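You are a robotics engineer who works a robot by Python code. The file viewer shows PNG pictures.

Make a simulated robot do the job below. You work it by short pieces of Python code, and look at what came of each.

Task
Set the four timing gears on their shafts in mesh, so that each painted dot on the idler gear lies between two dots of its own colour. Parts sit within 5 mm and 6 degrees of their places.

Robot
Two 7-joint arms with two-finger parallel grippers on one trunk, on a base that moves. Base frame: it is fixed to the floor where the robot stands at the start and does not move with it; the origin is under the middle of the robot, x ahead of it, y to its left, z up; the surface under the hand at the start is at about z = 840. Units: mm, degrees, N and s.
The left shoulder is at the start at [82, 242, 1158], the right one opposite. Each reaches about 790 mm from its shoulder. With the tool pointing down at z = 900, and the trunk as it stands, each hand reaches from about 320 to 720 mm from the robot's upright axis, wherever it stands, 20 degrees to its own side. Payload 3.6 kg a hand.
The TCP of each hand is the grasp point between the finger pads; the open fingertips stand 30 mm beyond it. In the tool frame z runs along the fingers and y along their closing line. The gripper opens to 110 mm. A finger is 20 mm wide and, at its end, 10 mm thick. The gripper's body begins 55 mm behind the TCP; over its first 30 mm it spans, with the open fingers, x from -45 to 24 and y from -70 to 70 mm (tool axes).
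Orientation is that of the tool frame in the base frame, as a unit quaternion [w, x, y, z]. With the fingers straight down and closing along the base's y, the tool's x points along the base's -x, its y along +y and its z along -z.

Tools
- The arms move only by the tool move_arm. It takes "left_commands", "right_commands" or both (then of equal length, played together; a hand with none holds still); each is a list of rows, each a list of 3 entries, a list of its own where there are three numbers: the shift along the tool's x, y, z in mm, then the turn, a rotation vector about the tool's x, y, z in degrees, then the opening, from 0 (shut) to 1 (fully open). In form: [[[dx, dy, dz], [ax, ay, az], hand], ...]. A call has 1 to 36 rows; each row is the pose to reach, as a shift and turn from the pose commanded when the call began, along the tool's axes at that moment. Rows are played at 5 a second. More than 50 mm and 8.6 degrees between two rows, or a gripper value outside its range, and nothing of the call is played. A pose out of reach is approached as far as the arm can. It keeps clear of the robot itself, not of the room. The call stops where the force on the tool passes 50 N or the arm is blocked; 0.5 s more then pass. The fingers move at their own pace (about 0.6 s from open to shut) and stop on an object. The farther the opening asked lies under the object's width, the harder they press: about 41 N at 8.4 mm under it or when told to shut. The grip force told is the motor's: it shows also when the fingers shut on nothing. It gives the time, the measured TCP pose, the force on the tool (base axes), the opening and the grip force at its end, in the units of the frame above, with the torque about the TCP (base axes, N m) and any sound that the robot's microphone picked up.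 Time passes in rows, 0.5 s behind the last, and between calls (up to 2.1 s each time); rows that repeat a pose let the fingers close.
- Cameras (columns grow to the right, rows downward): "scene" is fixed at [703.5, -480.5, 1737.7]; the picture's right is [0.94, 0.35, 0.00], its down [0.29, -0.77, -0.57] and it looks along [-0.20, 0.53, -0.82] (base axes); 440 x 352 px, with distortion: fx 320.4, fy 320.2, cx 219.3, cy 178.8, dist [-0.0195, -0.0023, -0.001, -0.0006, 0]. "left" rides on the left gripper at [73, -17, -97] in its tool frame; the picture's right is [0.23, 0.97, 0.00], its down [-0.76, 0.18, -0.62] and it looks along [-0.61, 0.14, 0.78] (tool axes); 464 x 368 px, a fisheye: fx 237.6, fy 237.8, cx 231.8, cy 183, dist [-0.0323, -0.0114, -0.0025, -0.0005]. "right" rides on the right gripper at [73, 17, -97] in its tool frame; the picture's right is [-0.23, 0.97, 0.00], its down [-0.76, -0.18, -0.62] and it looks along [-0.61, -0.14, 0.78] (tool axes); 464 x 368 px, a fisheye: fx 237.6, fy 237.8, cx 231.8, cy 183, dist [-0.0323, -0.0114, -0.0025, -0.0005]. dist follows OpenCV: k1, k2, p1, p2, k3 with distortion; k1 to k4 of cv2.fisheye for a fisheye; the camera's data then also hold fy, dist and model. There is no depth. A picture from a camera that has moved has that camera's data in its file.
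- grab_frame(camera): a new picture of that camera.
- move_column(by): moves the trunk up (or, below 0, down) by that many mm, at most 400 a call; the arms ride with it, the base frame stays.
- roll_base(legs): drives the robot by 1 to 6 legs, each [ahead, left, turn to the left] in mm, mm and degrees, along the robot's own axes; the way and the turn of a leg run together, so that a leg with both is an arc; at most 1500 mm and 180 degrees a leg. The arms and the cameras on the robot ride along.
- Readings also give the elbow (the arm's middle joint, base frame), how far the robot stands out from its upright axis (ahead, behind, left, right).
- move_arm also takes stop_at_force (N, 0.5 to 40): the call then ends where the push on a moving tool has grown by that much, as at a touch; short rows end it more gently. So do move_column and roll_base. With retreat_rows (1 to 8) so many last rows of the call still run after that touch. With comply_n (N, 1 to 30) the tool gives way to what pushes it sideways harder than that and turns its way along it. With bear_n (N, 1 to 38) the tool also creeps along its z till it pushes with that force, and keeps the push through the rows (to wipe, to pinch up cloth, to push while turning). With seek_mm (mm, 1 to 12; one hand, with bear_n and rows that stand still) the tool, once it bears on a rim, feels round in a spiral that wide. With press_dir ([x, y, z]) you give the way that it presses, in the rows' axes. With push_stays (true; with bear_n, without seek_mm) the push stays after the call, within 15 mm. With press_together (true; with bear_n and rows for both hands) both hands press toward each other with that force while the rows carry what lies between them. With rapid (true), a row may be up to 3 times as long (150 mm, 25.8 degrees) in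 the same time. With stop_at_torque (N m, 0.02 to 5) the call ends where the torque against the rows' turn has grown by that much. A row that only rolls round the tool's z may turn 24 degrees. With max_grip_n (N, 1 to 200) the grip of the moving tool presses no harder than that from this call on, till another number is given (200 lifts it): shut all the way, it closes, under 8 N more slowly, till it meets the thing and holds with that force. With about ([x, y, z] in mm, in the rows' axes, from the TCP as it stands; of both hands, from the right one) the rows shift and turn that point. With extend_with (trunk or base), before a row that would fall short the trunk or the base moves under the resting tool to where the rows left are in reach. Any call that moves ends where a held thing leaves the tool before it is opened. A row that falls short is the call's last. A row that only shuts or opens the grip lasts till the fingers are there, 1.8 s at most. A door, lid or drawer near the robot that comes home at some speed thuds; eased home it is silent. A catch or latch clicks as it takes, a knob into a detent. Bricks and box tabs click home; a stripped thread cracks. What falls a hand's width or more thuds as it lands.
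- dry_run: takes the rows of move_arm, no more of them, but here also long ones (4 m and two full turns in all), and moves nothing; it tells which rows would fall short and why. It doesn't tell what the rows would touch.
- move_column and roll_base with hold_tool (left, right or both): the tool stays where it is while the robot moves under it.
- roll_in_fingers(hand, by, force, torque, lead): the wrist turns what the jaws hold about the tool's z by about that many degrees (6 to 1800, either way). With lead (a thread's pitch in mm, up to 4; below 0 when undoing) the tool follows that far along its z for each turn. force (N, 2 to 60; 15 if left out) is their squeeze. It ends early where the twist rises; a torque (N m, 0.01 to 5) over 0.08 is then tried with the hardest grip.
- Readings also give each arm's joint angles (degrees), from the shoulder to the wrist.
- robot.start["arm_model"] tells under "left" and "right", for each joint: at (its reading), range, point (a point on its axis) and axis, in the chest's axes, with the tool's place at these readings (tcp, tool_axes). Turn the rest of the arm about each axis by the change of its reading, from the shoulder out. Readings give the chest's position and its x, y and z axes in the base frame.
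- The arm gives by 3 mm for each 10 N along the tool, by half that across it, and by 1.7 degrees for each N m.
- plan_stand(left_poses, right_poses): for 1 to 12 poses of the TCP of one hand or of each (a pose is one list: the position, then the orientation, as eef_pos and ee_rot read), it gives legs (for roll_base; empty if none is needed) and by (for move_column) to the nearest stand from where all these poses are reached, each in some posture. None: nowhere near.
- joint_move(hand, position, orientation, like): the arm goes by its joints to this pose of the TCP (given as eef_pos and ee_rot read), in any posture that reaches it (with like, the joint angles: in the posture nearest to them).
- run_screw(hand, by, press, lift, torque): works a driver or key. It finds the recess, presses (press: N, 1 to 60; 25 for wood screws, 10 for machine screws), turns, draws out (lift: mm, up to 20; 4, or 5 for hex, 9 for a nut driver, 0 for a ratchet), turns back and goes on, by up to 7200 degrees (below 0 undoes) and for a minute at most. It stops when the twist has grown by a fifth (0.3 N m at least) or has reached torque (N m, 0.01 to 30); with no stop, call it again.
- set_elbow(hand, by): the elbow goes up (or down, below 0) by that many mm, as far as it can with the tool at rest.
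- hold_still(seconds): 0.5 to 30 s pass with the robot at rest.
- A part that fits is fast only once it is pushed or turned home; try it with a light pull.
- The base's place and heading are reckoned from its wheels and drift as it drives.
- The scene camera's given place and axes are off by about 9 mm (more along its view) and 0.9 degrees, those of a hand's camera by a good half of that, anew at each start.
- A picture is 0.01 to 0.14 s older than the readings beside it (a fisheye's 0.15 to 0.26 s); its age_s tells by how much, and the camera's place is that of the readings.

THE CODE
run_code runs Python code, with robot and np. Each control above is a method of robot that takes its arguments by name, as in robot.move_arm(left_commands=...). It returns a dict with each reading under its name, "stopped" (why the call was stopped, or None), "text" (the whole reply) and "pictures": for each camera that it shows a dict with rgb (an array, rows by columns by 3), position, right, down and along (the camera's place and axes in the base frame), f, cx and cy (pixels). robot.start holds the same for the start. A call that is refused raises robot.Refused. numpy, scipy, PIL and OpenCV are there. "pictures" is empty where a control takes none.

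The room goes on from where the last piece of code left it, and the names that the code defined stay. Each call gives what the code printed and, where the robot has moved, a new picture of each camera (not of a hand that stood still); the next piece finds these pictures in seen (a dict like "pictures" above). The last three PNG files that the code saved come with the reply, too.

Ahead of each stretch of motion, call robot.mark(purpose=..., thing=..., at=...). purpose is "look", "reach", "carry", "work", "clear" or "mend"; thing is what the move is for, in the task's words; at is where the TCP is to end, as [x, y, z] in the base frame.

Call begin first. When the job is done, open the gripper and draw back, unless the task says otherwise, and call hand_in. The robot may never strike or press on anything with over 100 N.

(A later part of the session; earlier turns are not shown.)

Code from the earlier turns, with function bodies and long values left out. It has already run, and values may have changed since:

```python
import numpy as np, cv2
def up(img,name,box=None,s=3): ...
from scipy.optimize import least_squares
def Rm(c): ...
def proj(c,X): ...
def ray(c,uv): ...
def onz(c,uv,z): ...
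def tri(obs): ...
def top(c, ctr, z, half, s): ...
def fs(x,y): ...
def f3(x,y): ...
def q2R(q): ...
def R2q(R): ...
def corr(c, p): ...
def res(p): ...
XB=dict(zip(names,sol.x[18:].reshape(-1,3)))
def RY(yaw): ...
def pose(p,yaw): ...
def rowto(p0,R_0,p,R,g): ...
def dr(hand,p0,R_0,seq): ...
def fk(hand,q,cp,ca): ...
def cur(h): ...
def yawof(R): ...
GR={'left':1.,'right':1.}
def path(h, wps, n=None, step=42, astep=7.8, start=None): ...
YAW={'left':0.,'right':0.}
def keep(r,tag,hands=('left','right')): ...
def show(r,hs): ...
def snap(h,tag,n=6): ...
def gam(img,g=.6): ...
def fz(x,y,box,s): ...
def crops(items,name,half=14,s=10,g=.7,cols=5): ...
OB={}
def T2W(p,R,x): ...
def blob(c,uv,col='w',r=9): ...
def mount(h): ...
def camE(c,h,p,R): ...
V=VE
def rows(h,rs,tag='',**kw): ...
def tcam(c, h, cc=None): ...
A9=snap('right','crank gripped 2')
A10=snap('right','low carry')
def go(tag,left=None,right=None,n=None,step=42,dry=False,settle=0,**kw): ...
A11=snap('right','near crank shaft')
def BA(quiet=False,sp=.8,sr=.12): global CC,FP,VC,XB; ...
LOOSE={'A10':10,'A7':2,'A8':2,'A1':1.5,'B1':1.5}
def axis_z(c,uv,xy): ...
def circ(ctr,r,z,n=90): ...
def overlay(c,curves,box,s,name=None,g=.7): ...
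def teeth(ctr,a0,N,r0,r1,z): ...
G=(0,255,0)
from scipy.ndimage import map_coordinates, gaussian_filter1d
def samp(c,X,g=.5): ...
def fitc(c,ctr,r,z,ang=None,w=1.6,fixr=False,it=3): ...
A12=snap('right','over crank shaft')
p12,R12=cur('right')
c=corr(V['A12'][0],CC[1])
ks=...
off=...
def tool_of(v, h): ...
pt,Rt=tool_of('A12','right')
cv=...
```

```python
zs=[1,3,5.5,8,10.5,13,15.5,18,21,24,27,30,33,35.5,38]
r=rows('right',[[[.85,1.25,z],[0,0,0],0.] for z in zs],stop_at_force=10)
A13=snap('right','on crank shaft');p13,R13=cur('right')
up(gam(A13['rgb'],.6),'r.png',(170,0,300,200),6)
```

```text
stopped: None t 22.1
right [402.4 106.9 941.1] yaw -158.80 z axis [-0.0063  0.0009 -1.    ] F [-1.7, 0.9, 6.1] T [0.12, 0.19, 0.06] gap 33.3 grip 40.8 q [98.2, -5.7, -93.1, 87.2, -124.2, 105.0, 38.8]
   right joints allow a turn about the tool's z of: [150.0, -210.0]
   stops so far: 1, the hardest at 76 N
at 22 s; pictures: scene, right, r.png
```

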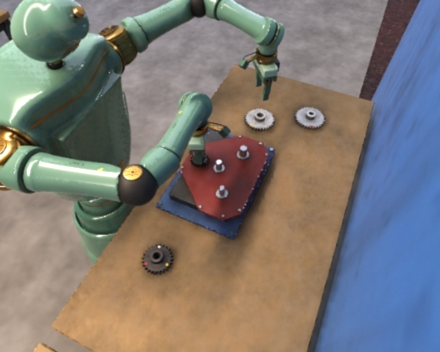

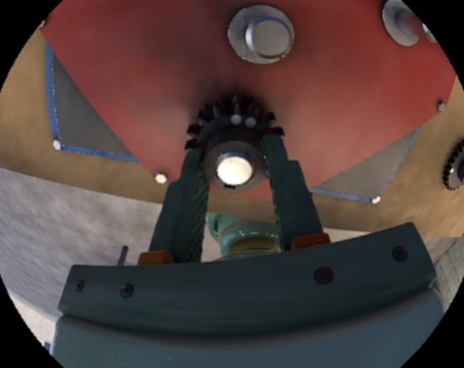

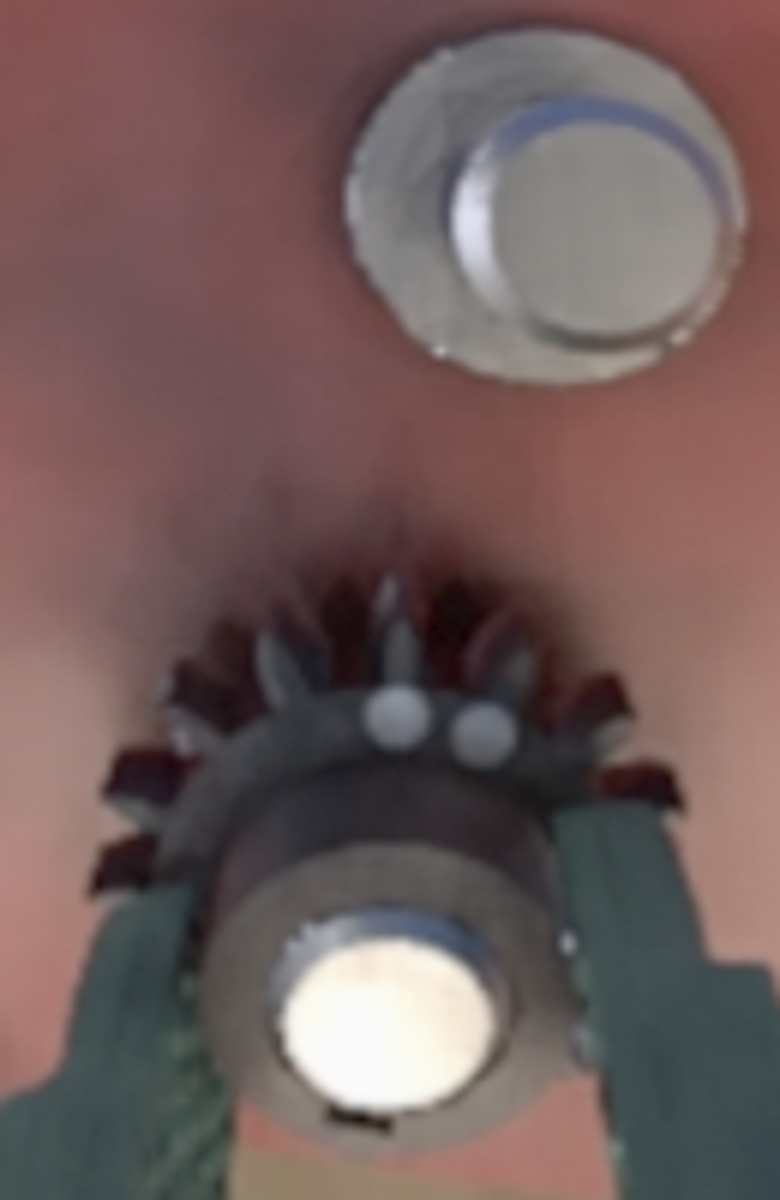

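```python
V['A13']=(camE(A13,'right',p13,R13),1)
c=corr(V['A13'][0],CC[1])
ks=['rb2','rb3','rb8','bolt near L','bolt near R','idl white']
crops([(A13,proj(c,XB[k])) for k in ks],'c.png',half=16,s=8,g=.9,cols=6)
x,_=fitc(c,XB['idler top'],8.2,924.2,w=1.0,it=5);print(x,_)
for v in ('A11','A12'):
    print(v,[ (z,fitc(VC[v],XB['idler top'],18,z)[0].round(2)) for z in (892,896)])
print('A13',[ (z,fitc(c,x,18,z)[0].round(2)) for z in (892,896)])
ct=tcam(A13,'right');print(fitc(ct,(-.5,0),17,17.9),fitc(ct,(-.5,0),9.2,16,w=1))
```

```text
[471.5301298  103.73923636   9.29454363] 0.18059391891444376
A11 [(892, array([471.33, 104.46,  17.99])), (896, array([471.57, 103.67,  17.63]))]
A12 [(892, array([471.18, 104.46,  17.97])), (896, array([471.24, 104.85,  17.55]))]
A13 [(892, array([472.11, 102.94,  18.19])), (896, array([472.21, 103.39,  17.66]))]
(array([-0.66428113, -0.44716304, 17.27712935]), np.float64(0.10988740775506264)) (array([-1.12713699, -0.68562495,  9.43148796]), np.float64(0.06527253243238593))
at 22 s; pictures: c.png
```

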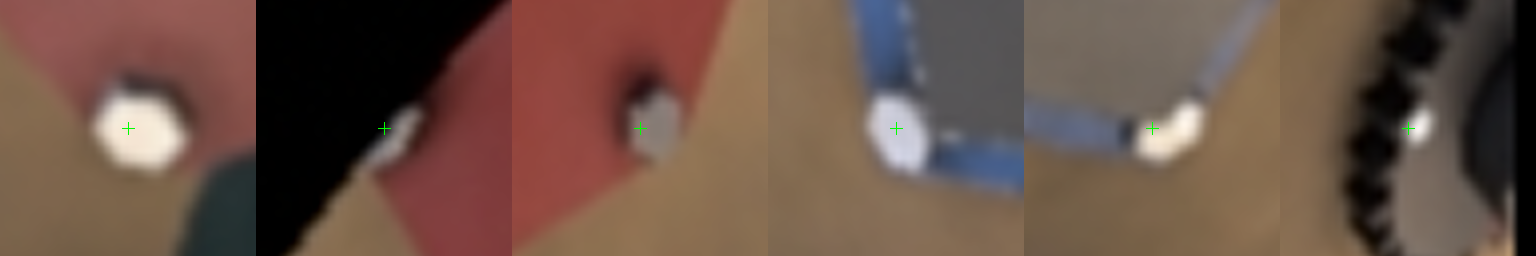

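```python
ct=tcam(A12,'right')
a=onz(ct,fz(398,1024,(190,85),10),17.9)
for z in (42,44,46,48,50): print(z,(onz(ct,fz(410,760,(190,85),10),z)-a).round(2))
# tooth root bottom / top on near side
a=onz(ct,fz(385,298,(190,85),10),34.5);print(a)
for z in (44,46,48,50): print(z,(onz(ct,fz(385,234,(190,85),10),z)-a).round(2))
```

```text
42 [ 2.18  0.91 24.1 ]
44 [ 0.91  0.59 26.1 ]
46 [-0.37  0.27 28.1 ]
48 [-1.64 -0.05 30.1 ]
50 [-2.92 -0.37 32.1 ]
[24.11427226  1.52672933 34.5       ]
44 [ 0.3  -0.15  9.5 ]
46 [-0.43 -0.36 11.5 ]
48 [-1.15 -0.58 13.5 ]
50 [-1.87 -0.79 15.5 ]
at 22 s; pictures: none, as the robot has not moved
```

```python
robot.mark(purpose='clear',thing='small timing gear on the keyed shaft',at=[402,108,985])
r=rows('right',[[[0,0,-3.5],[0,0,0],.46],[[0,0,-4.5],[0,0,0],.5],[[0,0,-14],[0,0,0],.5],[[0,0,-34],[0,0,0],.5],[[0,0,-48],[0,0,0],.5]])
A14=snap('right','crank released');p14,R14=cur('right')
up(gam(A14['rgb'],.6),'r.png',(170,0,300,200),6)
```

```text
stopped: None t 23.6
right [400.9 107.6 986.3] yaw -158.80 z axis [ 0.  0. -1.] F [-0.3, -0.2, 0.6] T [0.0, 0.03, -0.02] gap 55.4 grip 0.1 q [103.5, -5.7, -90.4, 87.6, -121.2, 108.6, 37.3]
   right joints allow a turn about the tool's z of: [160.0, -210.0]
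   stops so far: 1, the hardest at 76 N
at 24 s; pictures: scene, right, r.png
```

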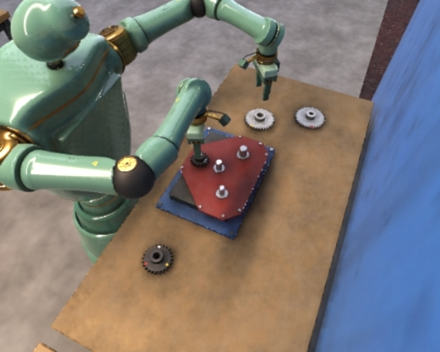

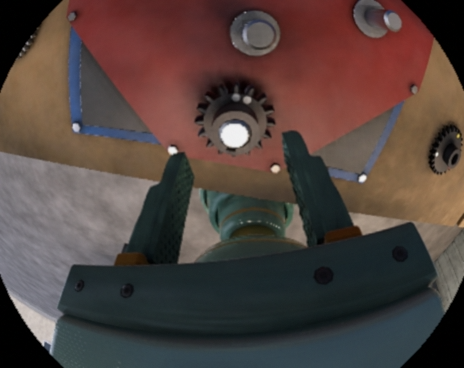

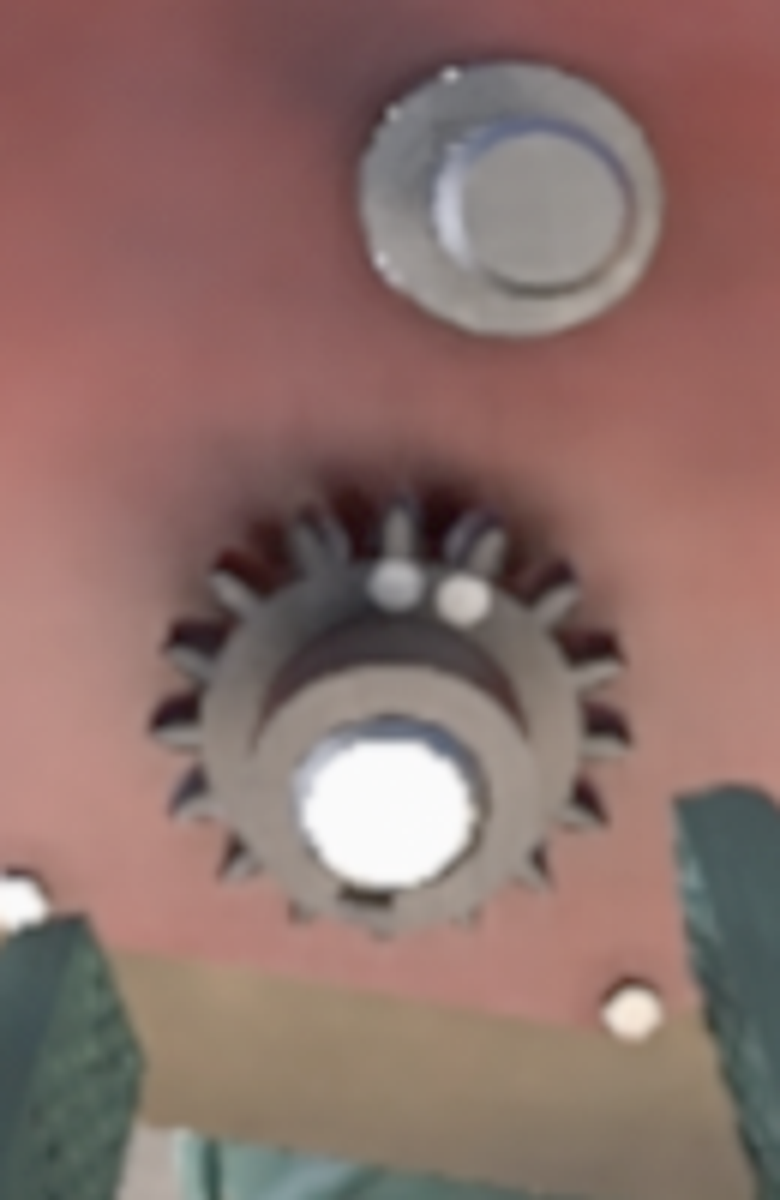

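```python
for k in ('idler hub','idl white','idl yel','idl red'): 
    d=XB[k]-XB['idler hub'];print(k,XB[k].round(1),np.degrees(np.arctan2(d[1],d[0])),np.hypot(*d[:2]))
w=[((412,-130,982),-85,.5),((411.5,-228.5,930),-60,.5)]
go('x',right=w+[((411.5,-228.5,884),-60,.5),((411.5,-228.5,930),-60,.5),((471,104,990),9,.5),((471,104,940),9,.5)],dry=True)
robot.mark(purpose='reach',thing='idler gear',at=[411.5,-228.5,884.5])
r=go('to idler',right=w,settle=1)
A15=snap('right','over idler');p15,R15=cur('right')
up(gam(A15['rgb'],.6),'r.png',(155,30,315,190),7)
```

```text
idler hub [ 411.5 -229.   867. ] 0.0 0.0
idl white [ 400.7 -195.7  850.2] 107.95890623968245 34.960496065257715
idl yel [ 446.  -235.2  850.3] -10.279962776259916 35.050592693716965
idl red [ 389.  -255.3  850.3] -130.40441166661367 34.633048842222045
Traceback (most recent call last):
  File "code36", line 5, in <module>
    go('x',right=w+[((411.5,-228.5,884),-60,.5),((411.5,-228.5,930),-60,.5),((471,104,990),9,.5),((471,104,940),9,.5)],dry=True)
    ~~^^^^^^^^^^^^^^^^^^^^^^^^^^^^^^^^^^^^^^^^^^^^^^^^^^^^^^^^^^^^^^^^^^^^^^^^^^^^^^^^^^^^^^^^^^^^^^^^^^^^^^^^^^^^^^^^^^^^^^^^^^
  File "code25", line 8, in go
    print(N,robot.dry_run(**cm)['text'].split('\nat ')[0]);return
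            ~~~~~~~~~~~~~^^^^^^
Refused: the rows must be a list of 1 to 36 entries
at 24 s; pictures: none, as the robot has not moved
```

```python
dr('right',*cur('right'),(((412,-130,982),-85),((411.5,-228.5,884),-60),((411.5,-228.5,930),-60),((471,104,990),9),((471,104,940),9)))
robot.mark(purpose='reach',thing='idler gear',at=[411.5,-228.5,884.5])
r=go('to idler',right=w,settle=1)
A15=snap('right','over idler');p15,R15=cur('right')
up(gam(A15['rgb'],.6),'r.png',(155,30,315,190),7)
```

```text
right [-85, -60, -60, 9, 9] every row is in reach
stopped: None t 26.9
right [ 412.4 -227.6  927.8] yaw -60.10 z axis [-0.0035  0.002  -1.    ] F [0.9, -0.1, 0.2] T [-0.02, 0.0, 0.01] gap 55.4 grip 0.0 q [111.3, 54.0, -111.6, 123.9, -117.9, 90.7, -78.1]
   right joints allow a turn about the tool's z of: [280.0, -100.0]
   stops so far: 1, the hardest at 76 N
at 27 s; pictures: scene, right, r.png
```

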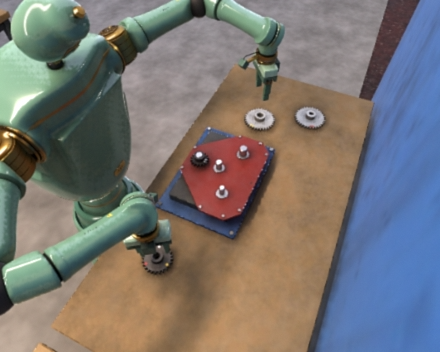

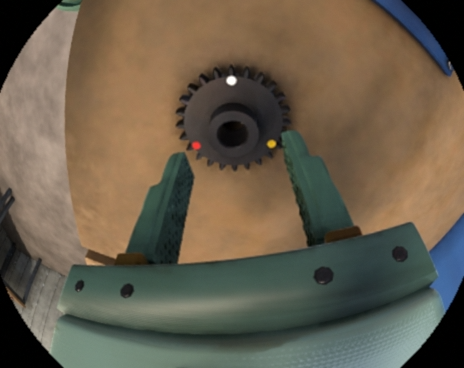

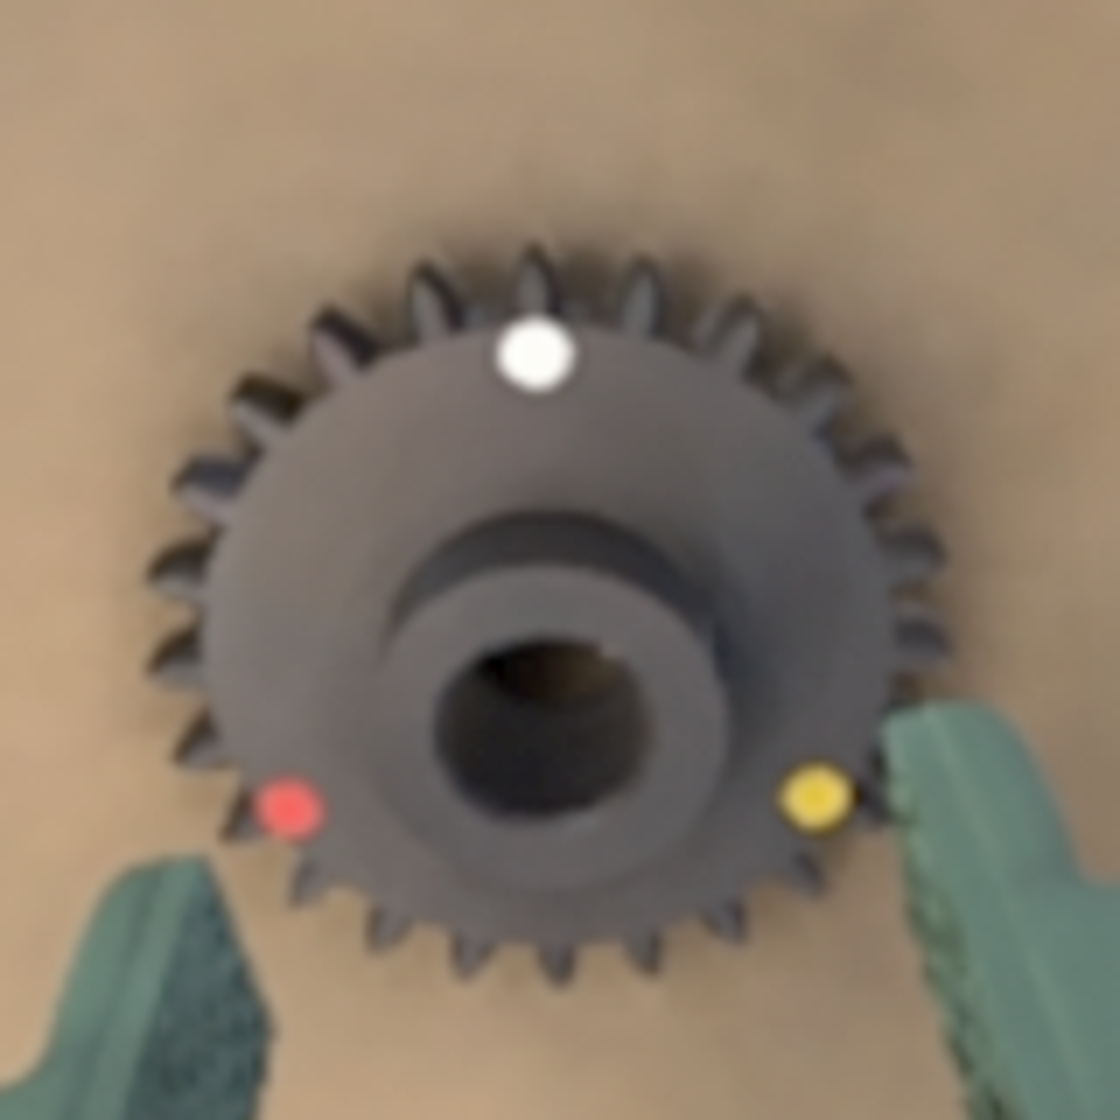

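```python
ct=tcam(A15,'right')
u15=[blob(A15,fz(*u,(155,30),7),k,7) for u,k in (((536,354),'w'),((815,797),'y'),((290,808),'r'))]
for k,u in zip(('idl white','idl yel','idl red'),u15): OB[k]['A15']=u
V['A15']=(camE(A15,'right',p15,R15),1)
for z in (75,77,79):
    D=np.array([onz(ct,u,z) for u in u15]);cc=D.mean(0);print(z,cc.round(2),np.linalg.norm(D-cc,axis=1).round(2),np.degrees(np.arctan2((D-cc)[:,1],(D-cc)[:,0])).round(2),fitc(ct,cc,16.5,z-16.3)[0].round(2),fitc(ct,cc,37.8,z,w=1)[0].round(2))
```

```text
75 [-0.26 -1.61 75.  ] [34.31 34.38 34.28] [  10.85  130.99 -108.98] [-0.63 -1.83 17.98] [ 0.02 -1.58 37.33]
77 [-1.15 -1.82 77.  ] [34.74 34.8  34.7 ] [  10.85  130.99 -108.98] [-1.62 -2.06 18.23] [-0.87 -1.79 37.79]
79 [-2.04 -2.03 79.  ] [35.16 35.23 35.12] [  10.85  130.99 -108.98] [-2.61 -2.29 18.47] [-1.75 -2.   38.25]
at 27 s; pictures: none, as the robot has not moved
```

```python
r=rows('right',[[[-1.45*a,-1.9*a,44*b],[0,0,0],g_] for a,b,g_ in ((.5,.2,.5),(1,.55,.48),(1,.85,.46),(1,1,.45))],stop_at_force=None) if False else rows('right',[[[-1.45*a,-1.9*a,44*b],[0,0,0],.5] for a,b in ((.5,.2),(1,.55),(1,.85),(1,1))])
A16=snap('right','at idler');ct=tcam(A16,'right')
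D0=np.array([onz(tcam(A15,'right'),u,77.7) for u in u15])+[1.45,1.9,-44]
uw=blob(A16,proj(ct,D0[0]),'w',8);print(uw,proj(ct,D0[0]),fitc(ct,(0,0),18.2,18))
up(gam(A16['rgb'],.6),'r.png',(145,50,325,230),6)
```

```text
stopped: None t 28.1
right [ 410.3 -228.9  885.7] yaw -60.26 z axis [-0.0017  0.001  -1.    ] F [-0.6, -0.2, -0.1] T [0.02, -0.01, 0.0] gap 55.4 grip 0.1 q [105.6, 53.5, -113.5, 122.7, -122.3, 85.9, -75.2]
   right joints allow a turn about the tool's z of: [280.0, -100.0]
   stops so far: 1, the hardest at 76 N
[236.07475308  90.84927615] [232.93394556  96.06221201] (array([ 1.21342709,  1.19343841, 19.55906308]), np.float64(0.2961576319235992))
at 28 s; pictures: scene, right, r.png
```

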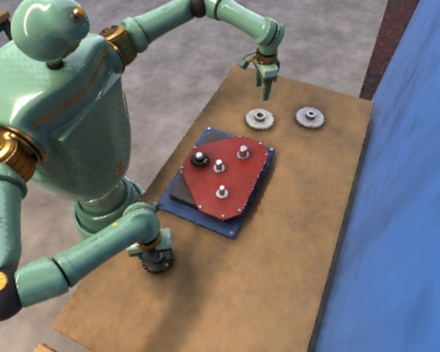

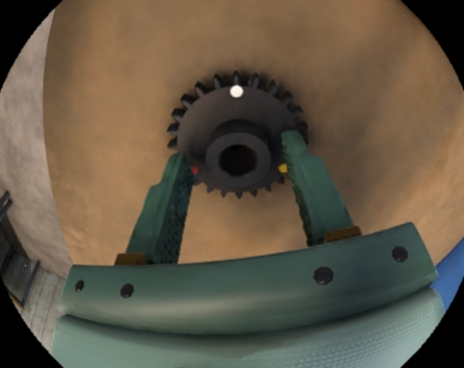

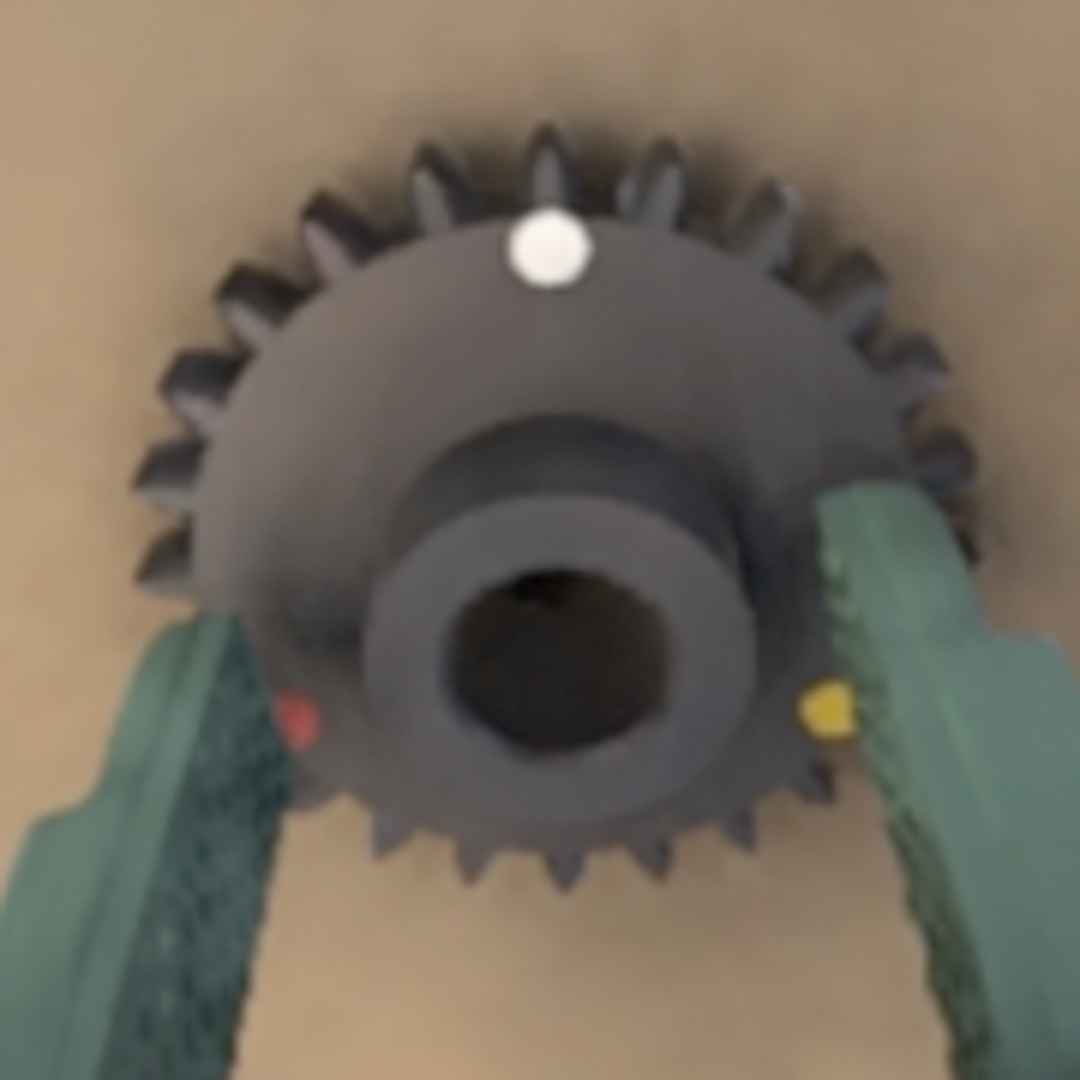

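```python
for z in (33,35,37):
    a=fitc(ct,(1.5,2),37.8,z,ang=np.arange(-80,70,2),w=1.5,it=5);b=fitc(ct,(1.5,2),18.2,z-16,w=2,it=5)
    print(z,a[0].round(2),a[1].round(2),b[0].round(2),b[1].round(2),onz(ct,uw,z).round(2))
```

```text
33 [ 4.64  2.57 35.98] 0.06 [ 1.77  2.04 19.28] 0.23 [36.98  8.86 33.  ]
35 [ 3.52  2.35 36.58] 0.07 [ 2.63  2.2  17.7 ] 0.06 [36.4   8.75 35.  ]
37 [ 2.39  2.14 37.18] 0.07 [ 1.33  1.95 18.02] 0.06 [35.82  8.64 37.  ]
at 28 s; pictures: none, as the robot has not moved
```

```python
r=rows('right',[[[1.2,1.8,1.5],[0,0,0],.42],[[1.2,1.8,1.5],[0,0,0],0.]])
A17=snap('right','idler gripped');p17,R17=cur('right');ct=tcam(A17,'right')
uw=blob(A17,uw,'w',8);print(uw)
for z in (33,35,37):
    a=fitc(ct,(0,0),37.8,z,ang=np.arange(-50,50,2),w=1.5,it=5);b=fitc(ct,(0,0),18.2,z-16,w=1.5,it=5)
    print(z,a[0].round(2),a[1].round(2),b[0].round(2),b[1].round(2),onz(ct,uw,z).round(2))
up(gam(A17['rgb'],.6),'r.png',(145,50,325,230),6)
```

```text
stopped: None t 29.0
right [ 410.5 -228.5  884. ] yaw -60.26 z axis [-0.0017  0.001  -1.    ] F [-1.5, -1.8, 3.9] T [-0.08, 0.05, 0.01] gap 34.9 grip 41.4 q [105.4, 53.1, -113.4, 122.5, -122.4, 85.8, -74.9]
   right joints allow a turn about the tool's z of: [280.0, -100.0]
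   stops so far: 1, the hardest at 76 N
[233.74009738  97.57458031]
33 [-0.31 -0.01 37.75] 0.09 [-1.64 -0.04 18.29] 0.1 [33.54  6.85 33.  ]
35 [-1.58 -0.26 38.44] 0.09 [-3.04 -0.35 18.63] 0.1 [32.9  6.7 35. ]
37 [-2.74 -0.52 39.03] 0.08 [ 4.62 -0.09 18.51] 0.27 [32.27  6.56 37.  ]
at 29 s; pictures: scene, right, r.png
```

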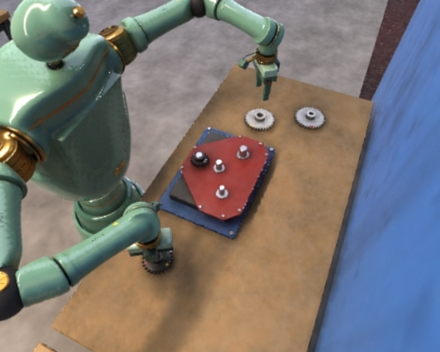

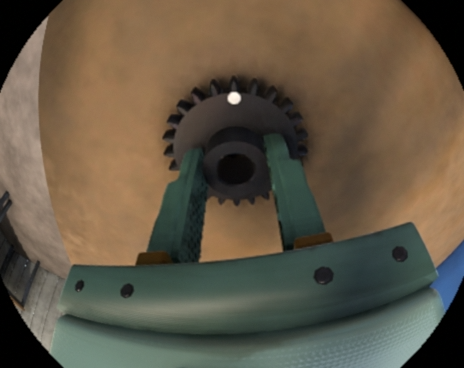

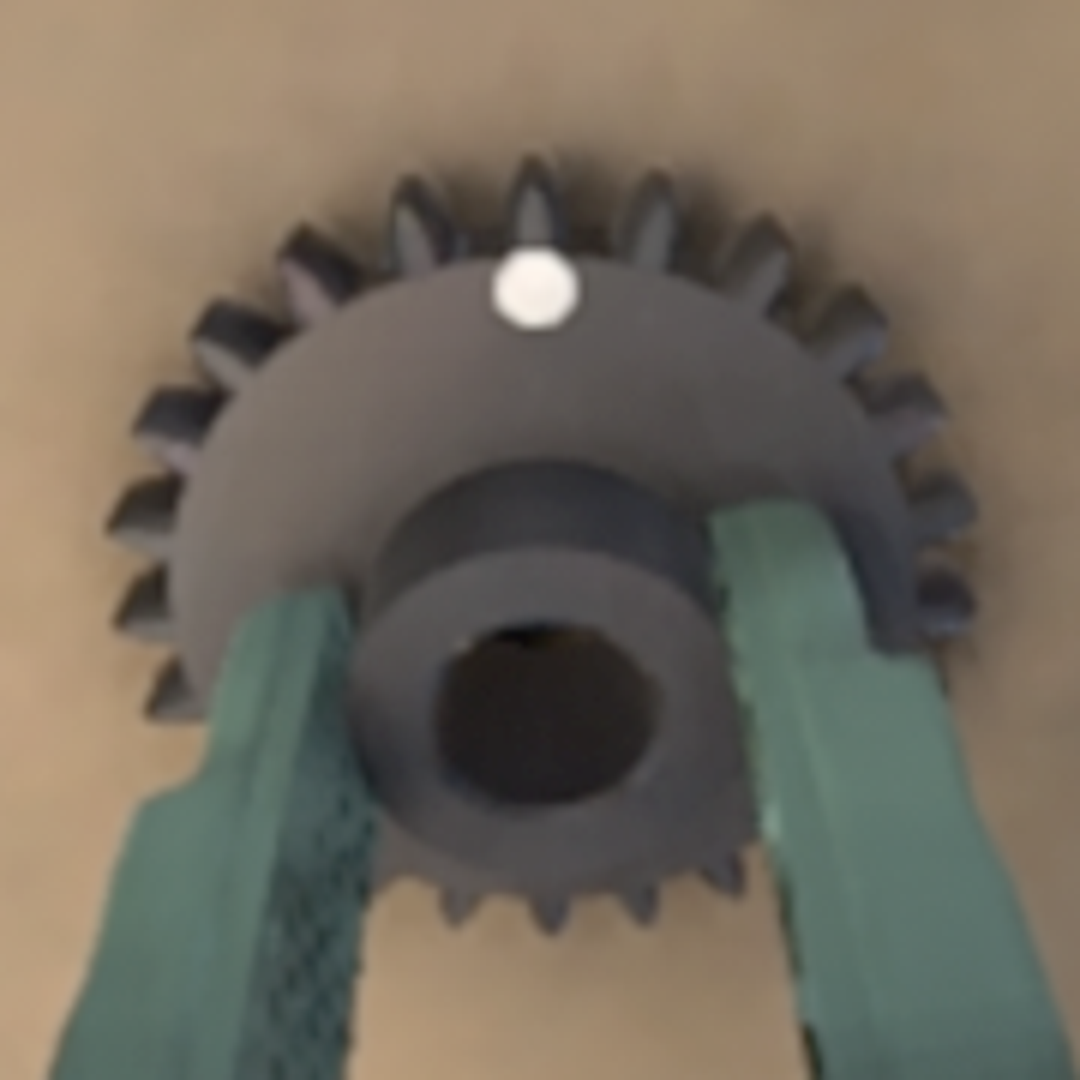

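```python
robot.mark(purpose='carry',thing='idler gear to the middle shaft',at=[472,104,939])
w=[((411,-226,905),-59,0),((428,-130,978),-40,0),((465,70,984),2,0),((470.0,104.3,975),7.5,0)]
go('x',right=w,dry=True,n=17)
r=go('carry idler',right=w,n=17,settle=2)
A18=snap('right','over idler shaft');p18,R18=cur('right')
print(blob(A18,uw,'w',8))
up(gam(A18['rgb'],.7),'r.png',None,3)
```

```text
17 every row is in reach
stopped: None t 33.2
right [469.5 104.5 972.1] yaw 7.80 z axis [-0.002  -0.0001 -1.    ] F [-0.4, -0.8, -5.3] T [0.02, 0.0, 0.01] gap 34.9 grip 40.9 q [111.6, -8.8, -104.4, 71.6, -101.9, 94.2, -138.8]
   right joints allow a turn about the tool's z of: [330.0, -30.0]
   stops so far: 1, the hardest at 76 N
[233.83935956  97.61242873]
at 33 s; pictures: scene, right, r.png
```

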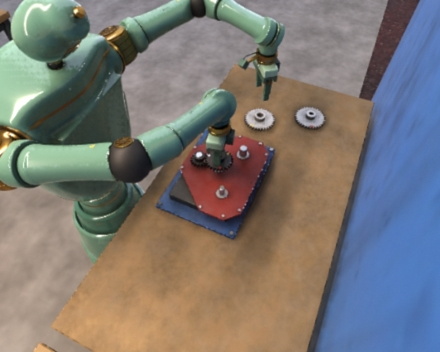

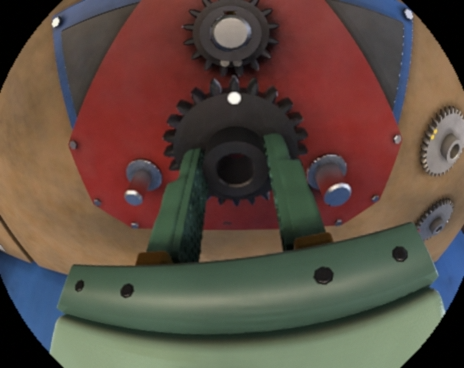

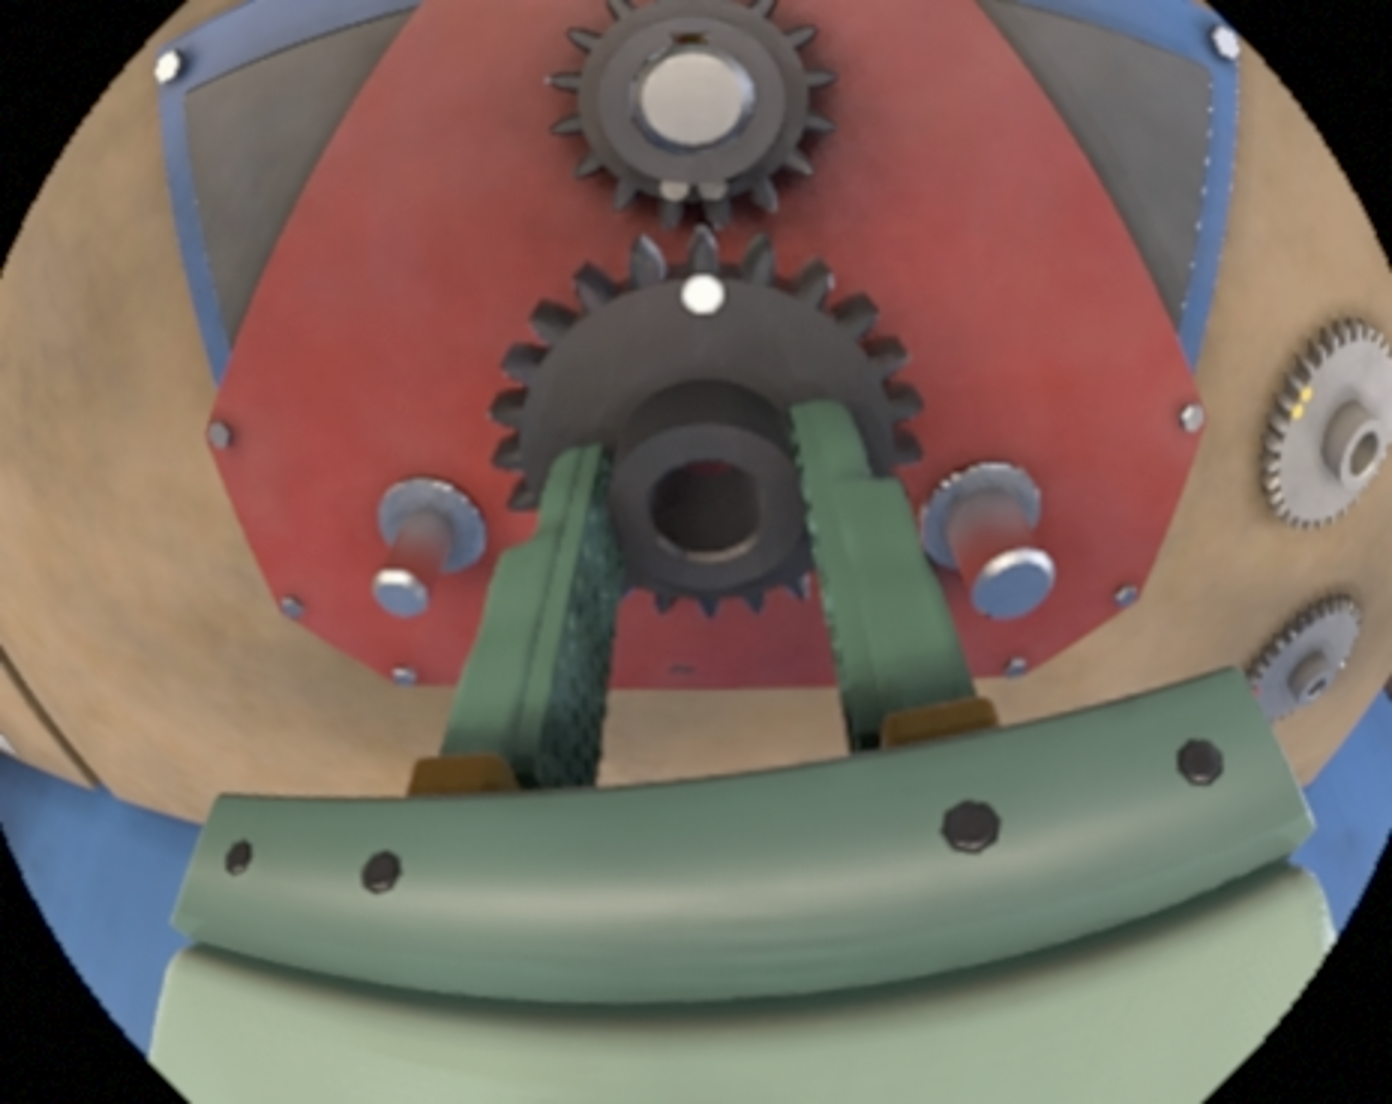

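```python
V['A18']=(camE(A18,'right',p18,R18),1)
g18={'crank top':(693,99),'small top':(400,595),'big top':(1011,587),'rb8':(219,434),'rb7':(291,606),'rb6':(403,676),'rb5':(1017,667),'rb4':(1127,596),'rb3':(1192,417),'bolt near R':(167,65),'bolt near L':(1226,42),'yel hub':(1365,453),'yd1':(1297,411),'yd2':(1305,394)}
crops([(A18,f3(*u)) for u in g18.values()],'c.png',half=14,s=8,g=.8,cols=7)
c=corr(V['A18'][0],CC[1])
print({k:(proj(c,XB[k])-f3(*u)).round(1) for k,u in g18.items()})
up(gam(A18['rgb'],.6),'r.png',(175,0,295,115),10)
```

```text
{'crank top': array([1.6, 1.7]), 'small top': array([0.7, 1. ]), 'big top': array([2.1, 0.7]), 'rb8': array([0.5, 1.6]), 'rb7': array([1. , 2.1]), 'rb6': array([1.2, 1.9]), 'rb5': array([0.3, 1.9]), 'rb4': array([0.2, 1.5]), 'rb3': array([0.5, 1.8]), 'bolt near R': array([0.1, 0.9]), 'bolt near L': array([0.7, 1.4]), 'yel hub': array([-0.6,  1. ]), 'yd1': array([0.4, 1.1]), 'yd2': array([0.6, 1. ])}
at 33 s; pictures: c.png, r.png
```

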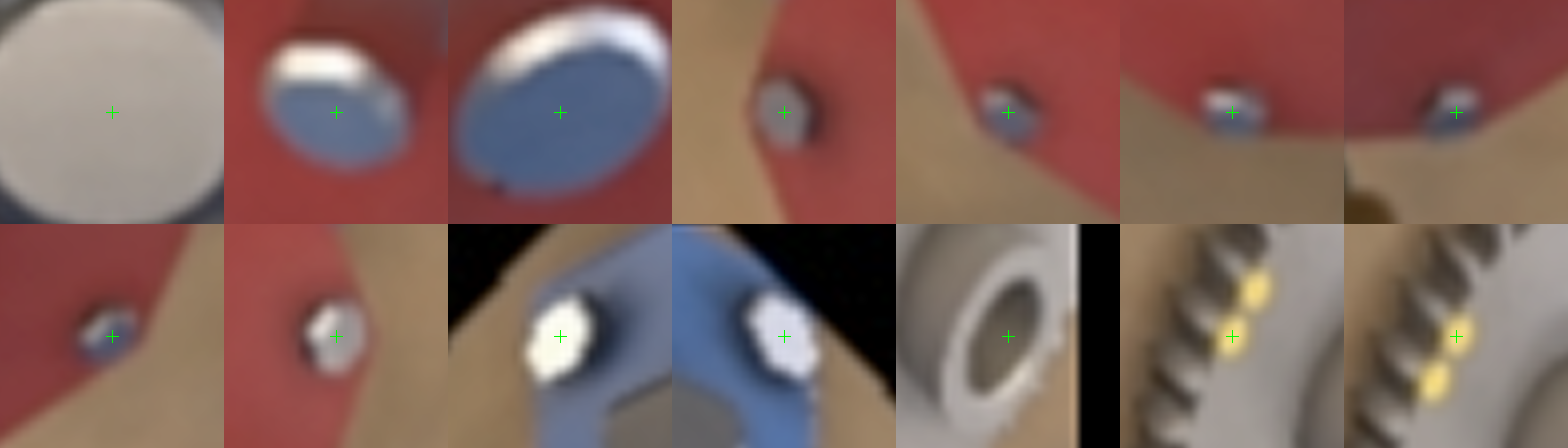

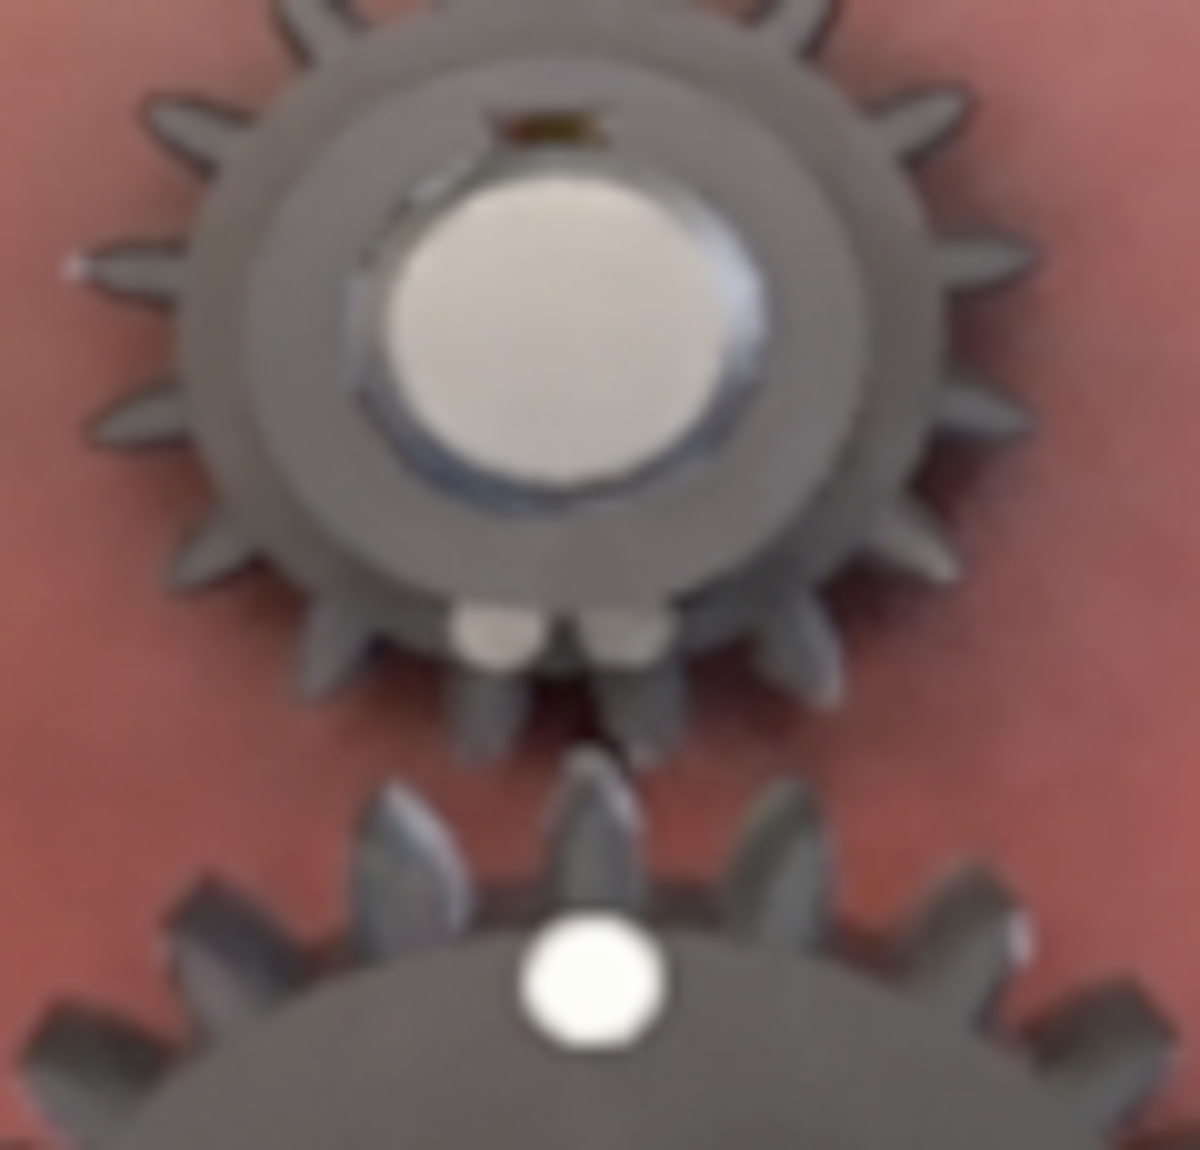

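```python
adj={'crank top':(0,0),'small top':(-.4,1.4),'big top':(.9,1.0),'rb8':(-.3,.3),'rb7':(-.1,1.1),'rb6':(0,1.2),'rb5':(-.1,1.1),'rb4':(0,.9),'rb3':(.4,.3),'bolt near R':(-.4,.2),'bolt near L':(0,.1),'yel hub':(-.5,0),'yd1':(-.2,0),'yd2':(0,0)}
for k,u in g18.items(): OB[k]['A18']=f3(*u)+adj[k]
x,_=fitc(c,onz(c,f3(693,99),924.2),9.2,924.2,w=1);print(x);OB['crank top']['A18']=proj(c,[x[0],x[1],924.2])
LOOSE['A15']=2
BA(True)
pt,Rt=tool_of('A18','right');print(pt,yawof(Rt),Rt[:,2])
for k in ('crank top','idler top','big top','small top'):
    d=XB[k]-XB['idler top'];print(k,XB[k].round(2),(Rt.T@(XB[k]-pt)).round(2),np.hypot(*d[:2]).round(2),np.degrees(np.arctan2(d[1],d[0])).round(2))
ct=tcam(A18,'right')
print(fitc(ct,(-1.3,0),18.2,17.3),fitc(ct,(-1.3,0),10.3,17.3),fitc(ct,(-1,0),37.7,33,ang=np.arange(-50,50,2)),onz(ct,blob(A18,uw,'w',8),32.5))
zc=XB['crank top'][2]
ga=onz(VC['A18'],fz(561,640,(175,0),10),zc-19);d=ga-XB['crank top'];print('crank gap dir',np.degrees(np.arctan2(d[1],d[0])),np.hypot(*d[:2]))
tt=[onz(VC['A18'],fz(*u,(175,0),10),zc-22)-XB['crank top'] for u in ((145,105),(80,268),(92,432),(1035,258),(1030,422),(968,100))]
print([round((np.degrees(np.arctan2(t[1],t[0]))+11.25+11.25)%22.5-11.25,2) for t in tt])
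```

```text
[400.36536519 107.86813196   9.20939429]
cost 59.705920864646764 [-0.56  0.53 -0.18]
[[-2.99  3.05 10.48  0.18 -0.36 -0.37]
 [-1.16 -4.71  8.71 -0.2  -0.19 -0.5 ]
 [ 0.39 -4.1   3.56 -0.78 -0.18 -0.01]]
R0 [ 0.12 -0.33  0.29  0.06 -0.12  0.18]
L0 [-0.72  0.15 -0.89 -0.06 -0.07 -0.01]
A1 [-0.35  0.6   0.73 -0.08 -0.03  0.  ]
B1 [ 0.92 -0.89 -0.71  0.06  0.1   0.01]
A2 [-0.32  0.28 -0.37 -0.01 -0.01 -0.  ]
A10 [-3.08  1.48  2.45 -0.29  1.75 -1.74]
A11 [-0.21  0.07 -0.01  0.03  0.04 -0.26]
A8 [-1.09 -1.11  0.27  0.04 -0.05 -0.06]
A7 [ 1.1   0.86 -0.08 -0.04  0.06  0.07]
A12 [-1.6  -1.56  0.28 -0.09  0.04  0.11]
A13 [-0.  0. -0.  0.  0. -0.]
A15 [ 0.6  -0.41 -0.03  0.02  0.01 -0.01]
A18 [ 0.56  0.45  0.35 -0.03  0.02  0.01]
[470.17062295 105.05087072 972.13922897] 7.798544453317494 [-0.0013782   0.000269   -0.99999901]
crank top [401.3  108.47 924.58] [67.71 12.71 47.66] 69.57 176.47
idler top [470.74 104.18 924.26] [-0.51 -0.96 47.87] 0.0 0.0
big top [525.16 185.54 924.5 ] [-65.47  72.26  47.59] 97.88 56.22
small top [514.39  16.44 924.63] [-31.85 -93.82  47.43] 98.0 -63.55
(array([-1.85533532, -0.22588942, 18.29397947]), np.float64(0.09278868609584906)) (array([-0.83800463, -0.10691384, 10.16676039]), np.float64(0.09859731344265299)) (array([-0.50260909, -0.04932091, 37.6934757 ]), np.float64(0.1011352654775699)) [33.5350365   6.90065871 32.5       ]
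crank gap dir -5.384179346089296 21.77412026854181
[np.float64(-3.69), np.float64(-3.58), np.float64(-4.32), np.float64(-5.29), np.float64(-4.86), np.float64(-5.26)]
at 33 s; pictures: none, as the robot has not moved
```

```python
zs=[1,3,5.5,8,11,14,17,20,22.5,25,27.5,30,32.5,35,37]
r=rows('right',[[[.2,-.9,z],[0,0,-.4],0.] for z in zs],stop_at_force=13)
A19=snap('right','idler on');p19,R19=cur('right')
up(gam(A19['rgb'],.6),'r.png',(155,0,315,210),6)
```

```text
stopped: None t 36.6
right [470.7 104.6 940.9] yaw 7.80 z axis [ 0.  0. -1.] F [1.2, 1.3, 4.6] T [-0.1, 0.06, 0.01] gap 34.9 grip 41.2 q [108.0, -9.0, -106.2, 71.6, -103.4, 90.9, -137.0]
   right joints allow a turn about the tool's z of: [330.0, -30.0]
   stops so far: 1, the hardest at 76 N
at 37 s; pictures: scene, right, r.png
```

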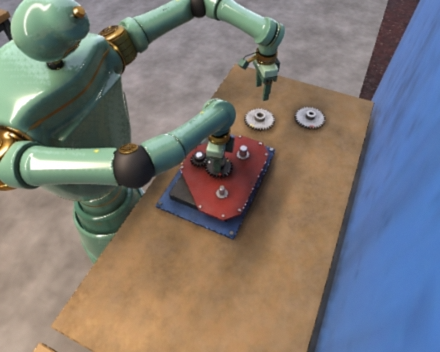

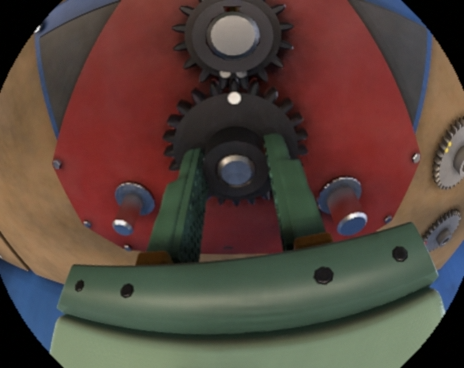

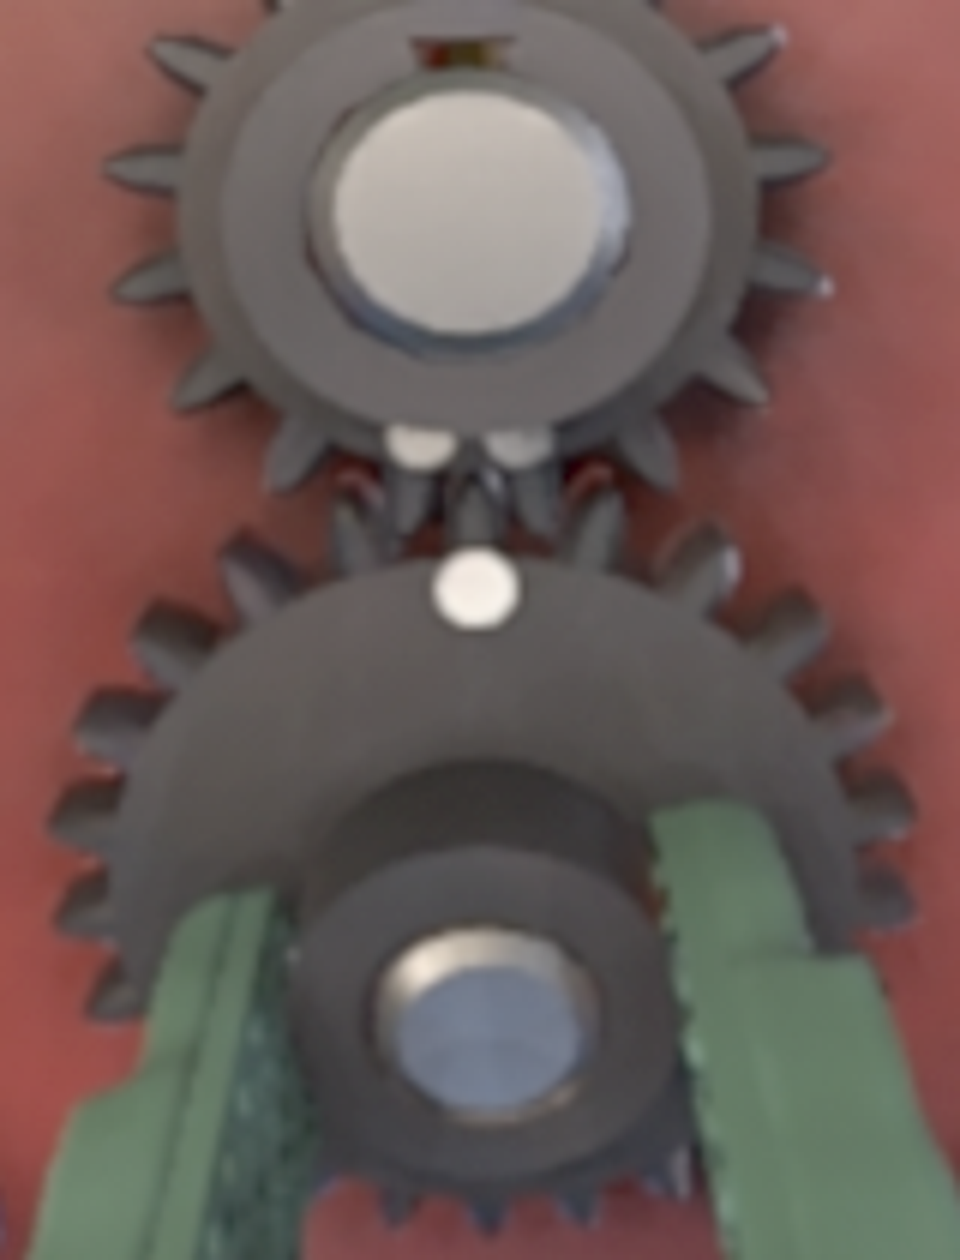

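```python
robot.mark(purpose='clear',thing='idler gear on the middle shaft',at=[410,-200,1040])
p0,R_0=cur('right');GR['right']=.55
rs=[[[0,0,-3.5],[0,0,0],.48],[[0,0,-4.5],[0,0,0],.55]]
rest=path('right',[((470.5,104,985),7,.55),((455,20,1025),0,.55),((410,-200,1040),-15,.55)],start=(p0+[0,0,4.5],R_0))
rs+=[[[x[0][0],x[0][1],x[0][2]-4.5],x[1],x[2]] for x in rest]
print(len(rs),robot.dry_run(right_commands=rs)['text'])
r=rows('right',rs);YAW['right']=-15
S3=snap('scene','');A20=snap('right','parked')
up(S3['rgb'],'s.png',(150,110,300,250),7)
up(gam(S3['rgb'],.8),'b.png',(0,100,220,320),5)
up(gam(A14['rgb'],.7),'r.png',(80,140,380,280),5)
```

```text
14 every row is in reach
stopped: None t 40.0
right [ 411.6 -200.3 1037.3] yaw -14.82 z axis [ 0.002  -0.0003 -1.    ] F [0.1, -0.4, 0.2] T [-0.04, -0.02, 0.0] gap 60.9 grip 0.1 q [127.5, 49.5, -107.9, 123.1, -104.3, 100.5, -126.3]
   right joints allow a turn about the tool's z of: [330.0, -40.0]
   stops so far: 1, the hardest at 76 N
at 40 s; pictures: scene, right, s.png, b.png, r.png
```

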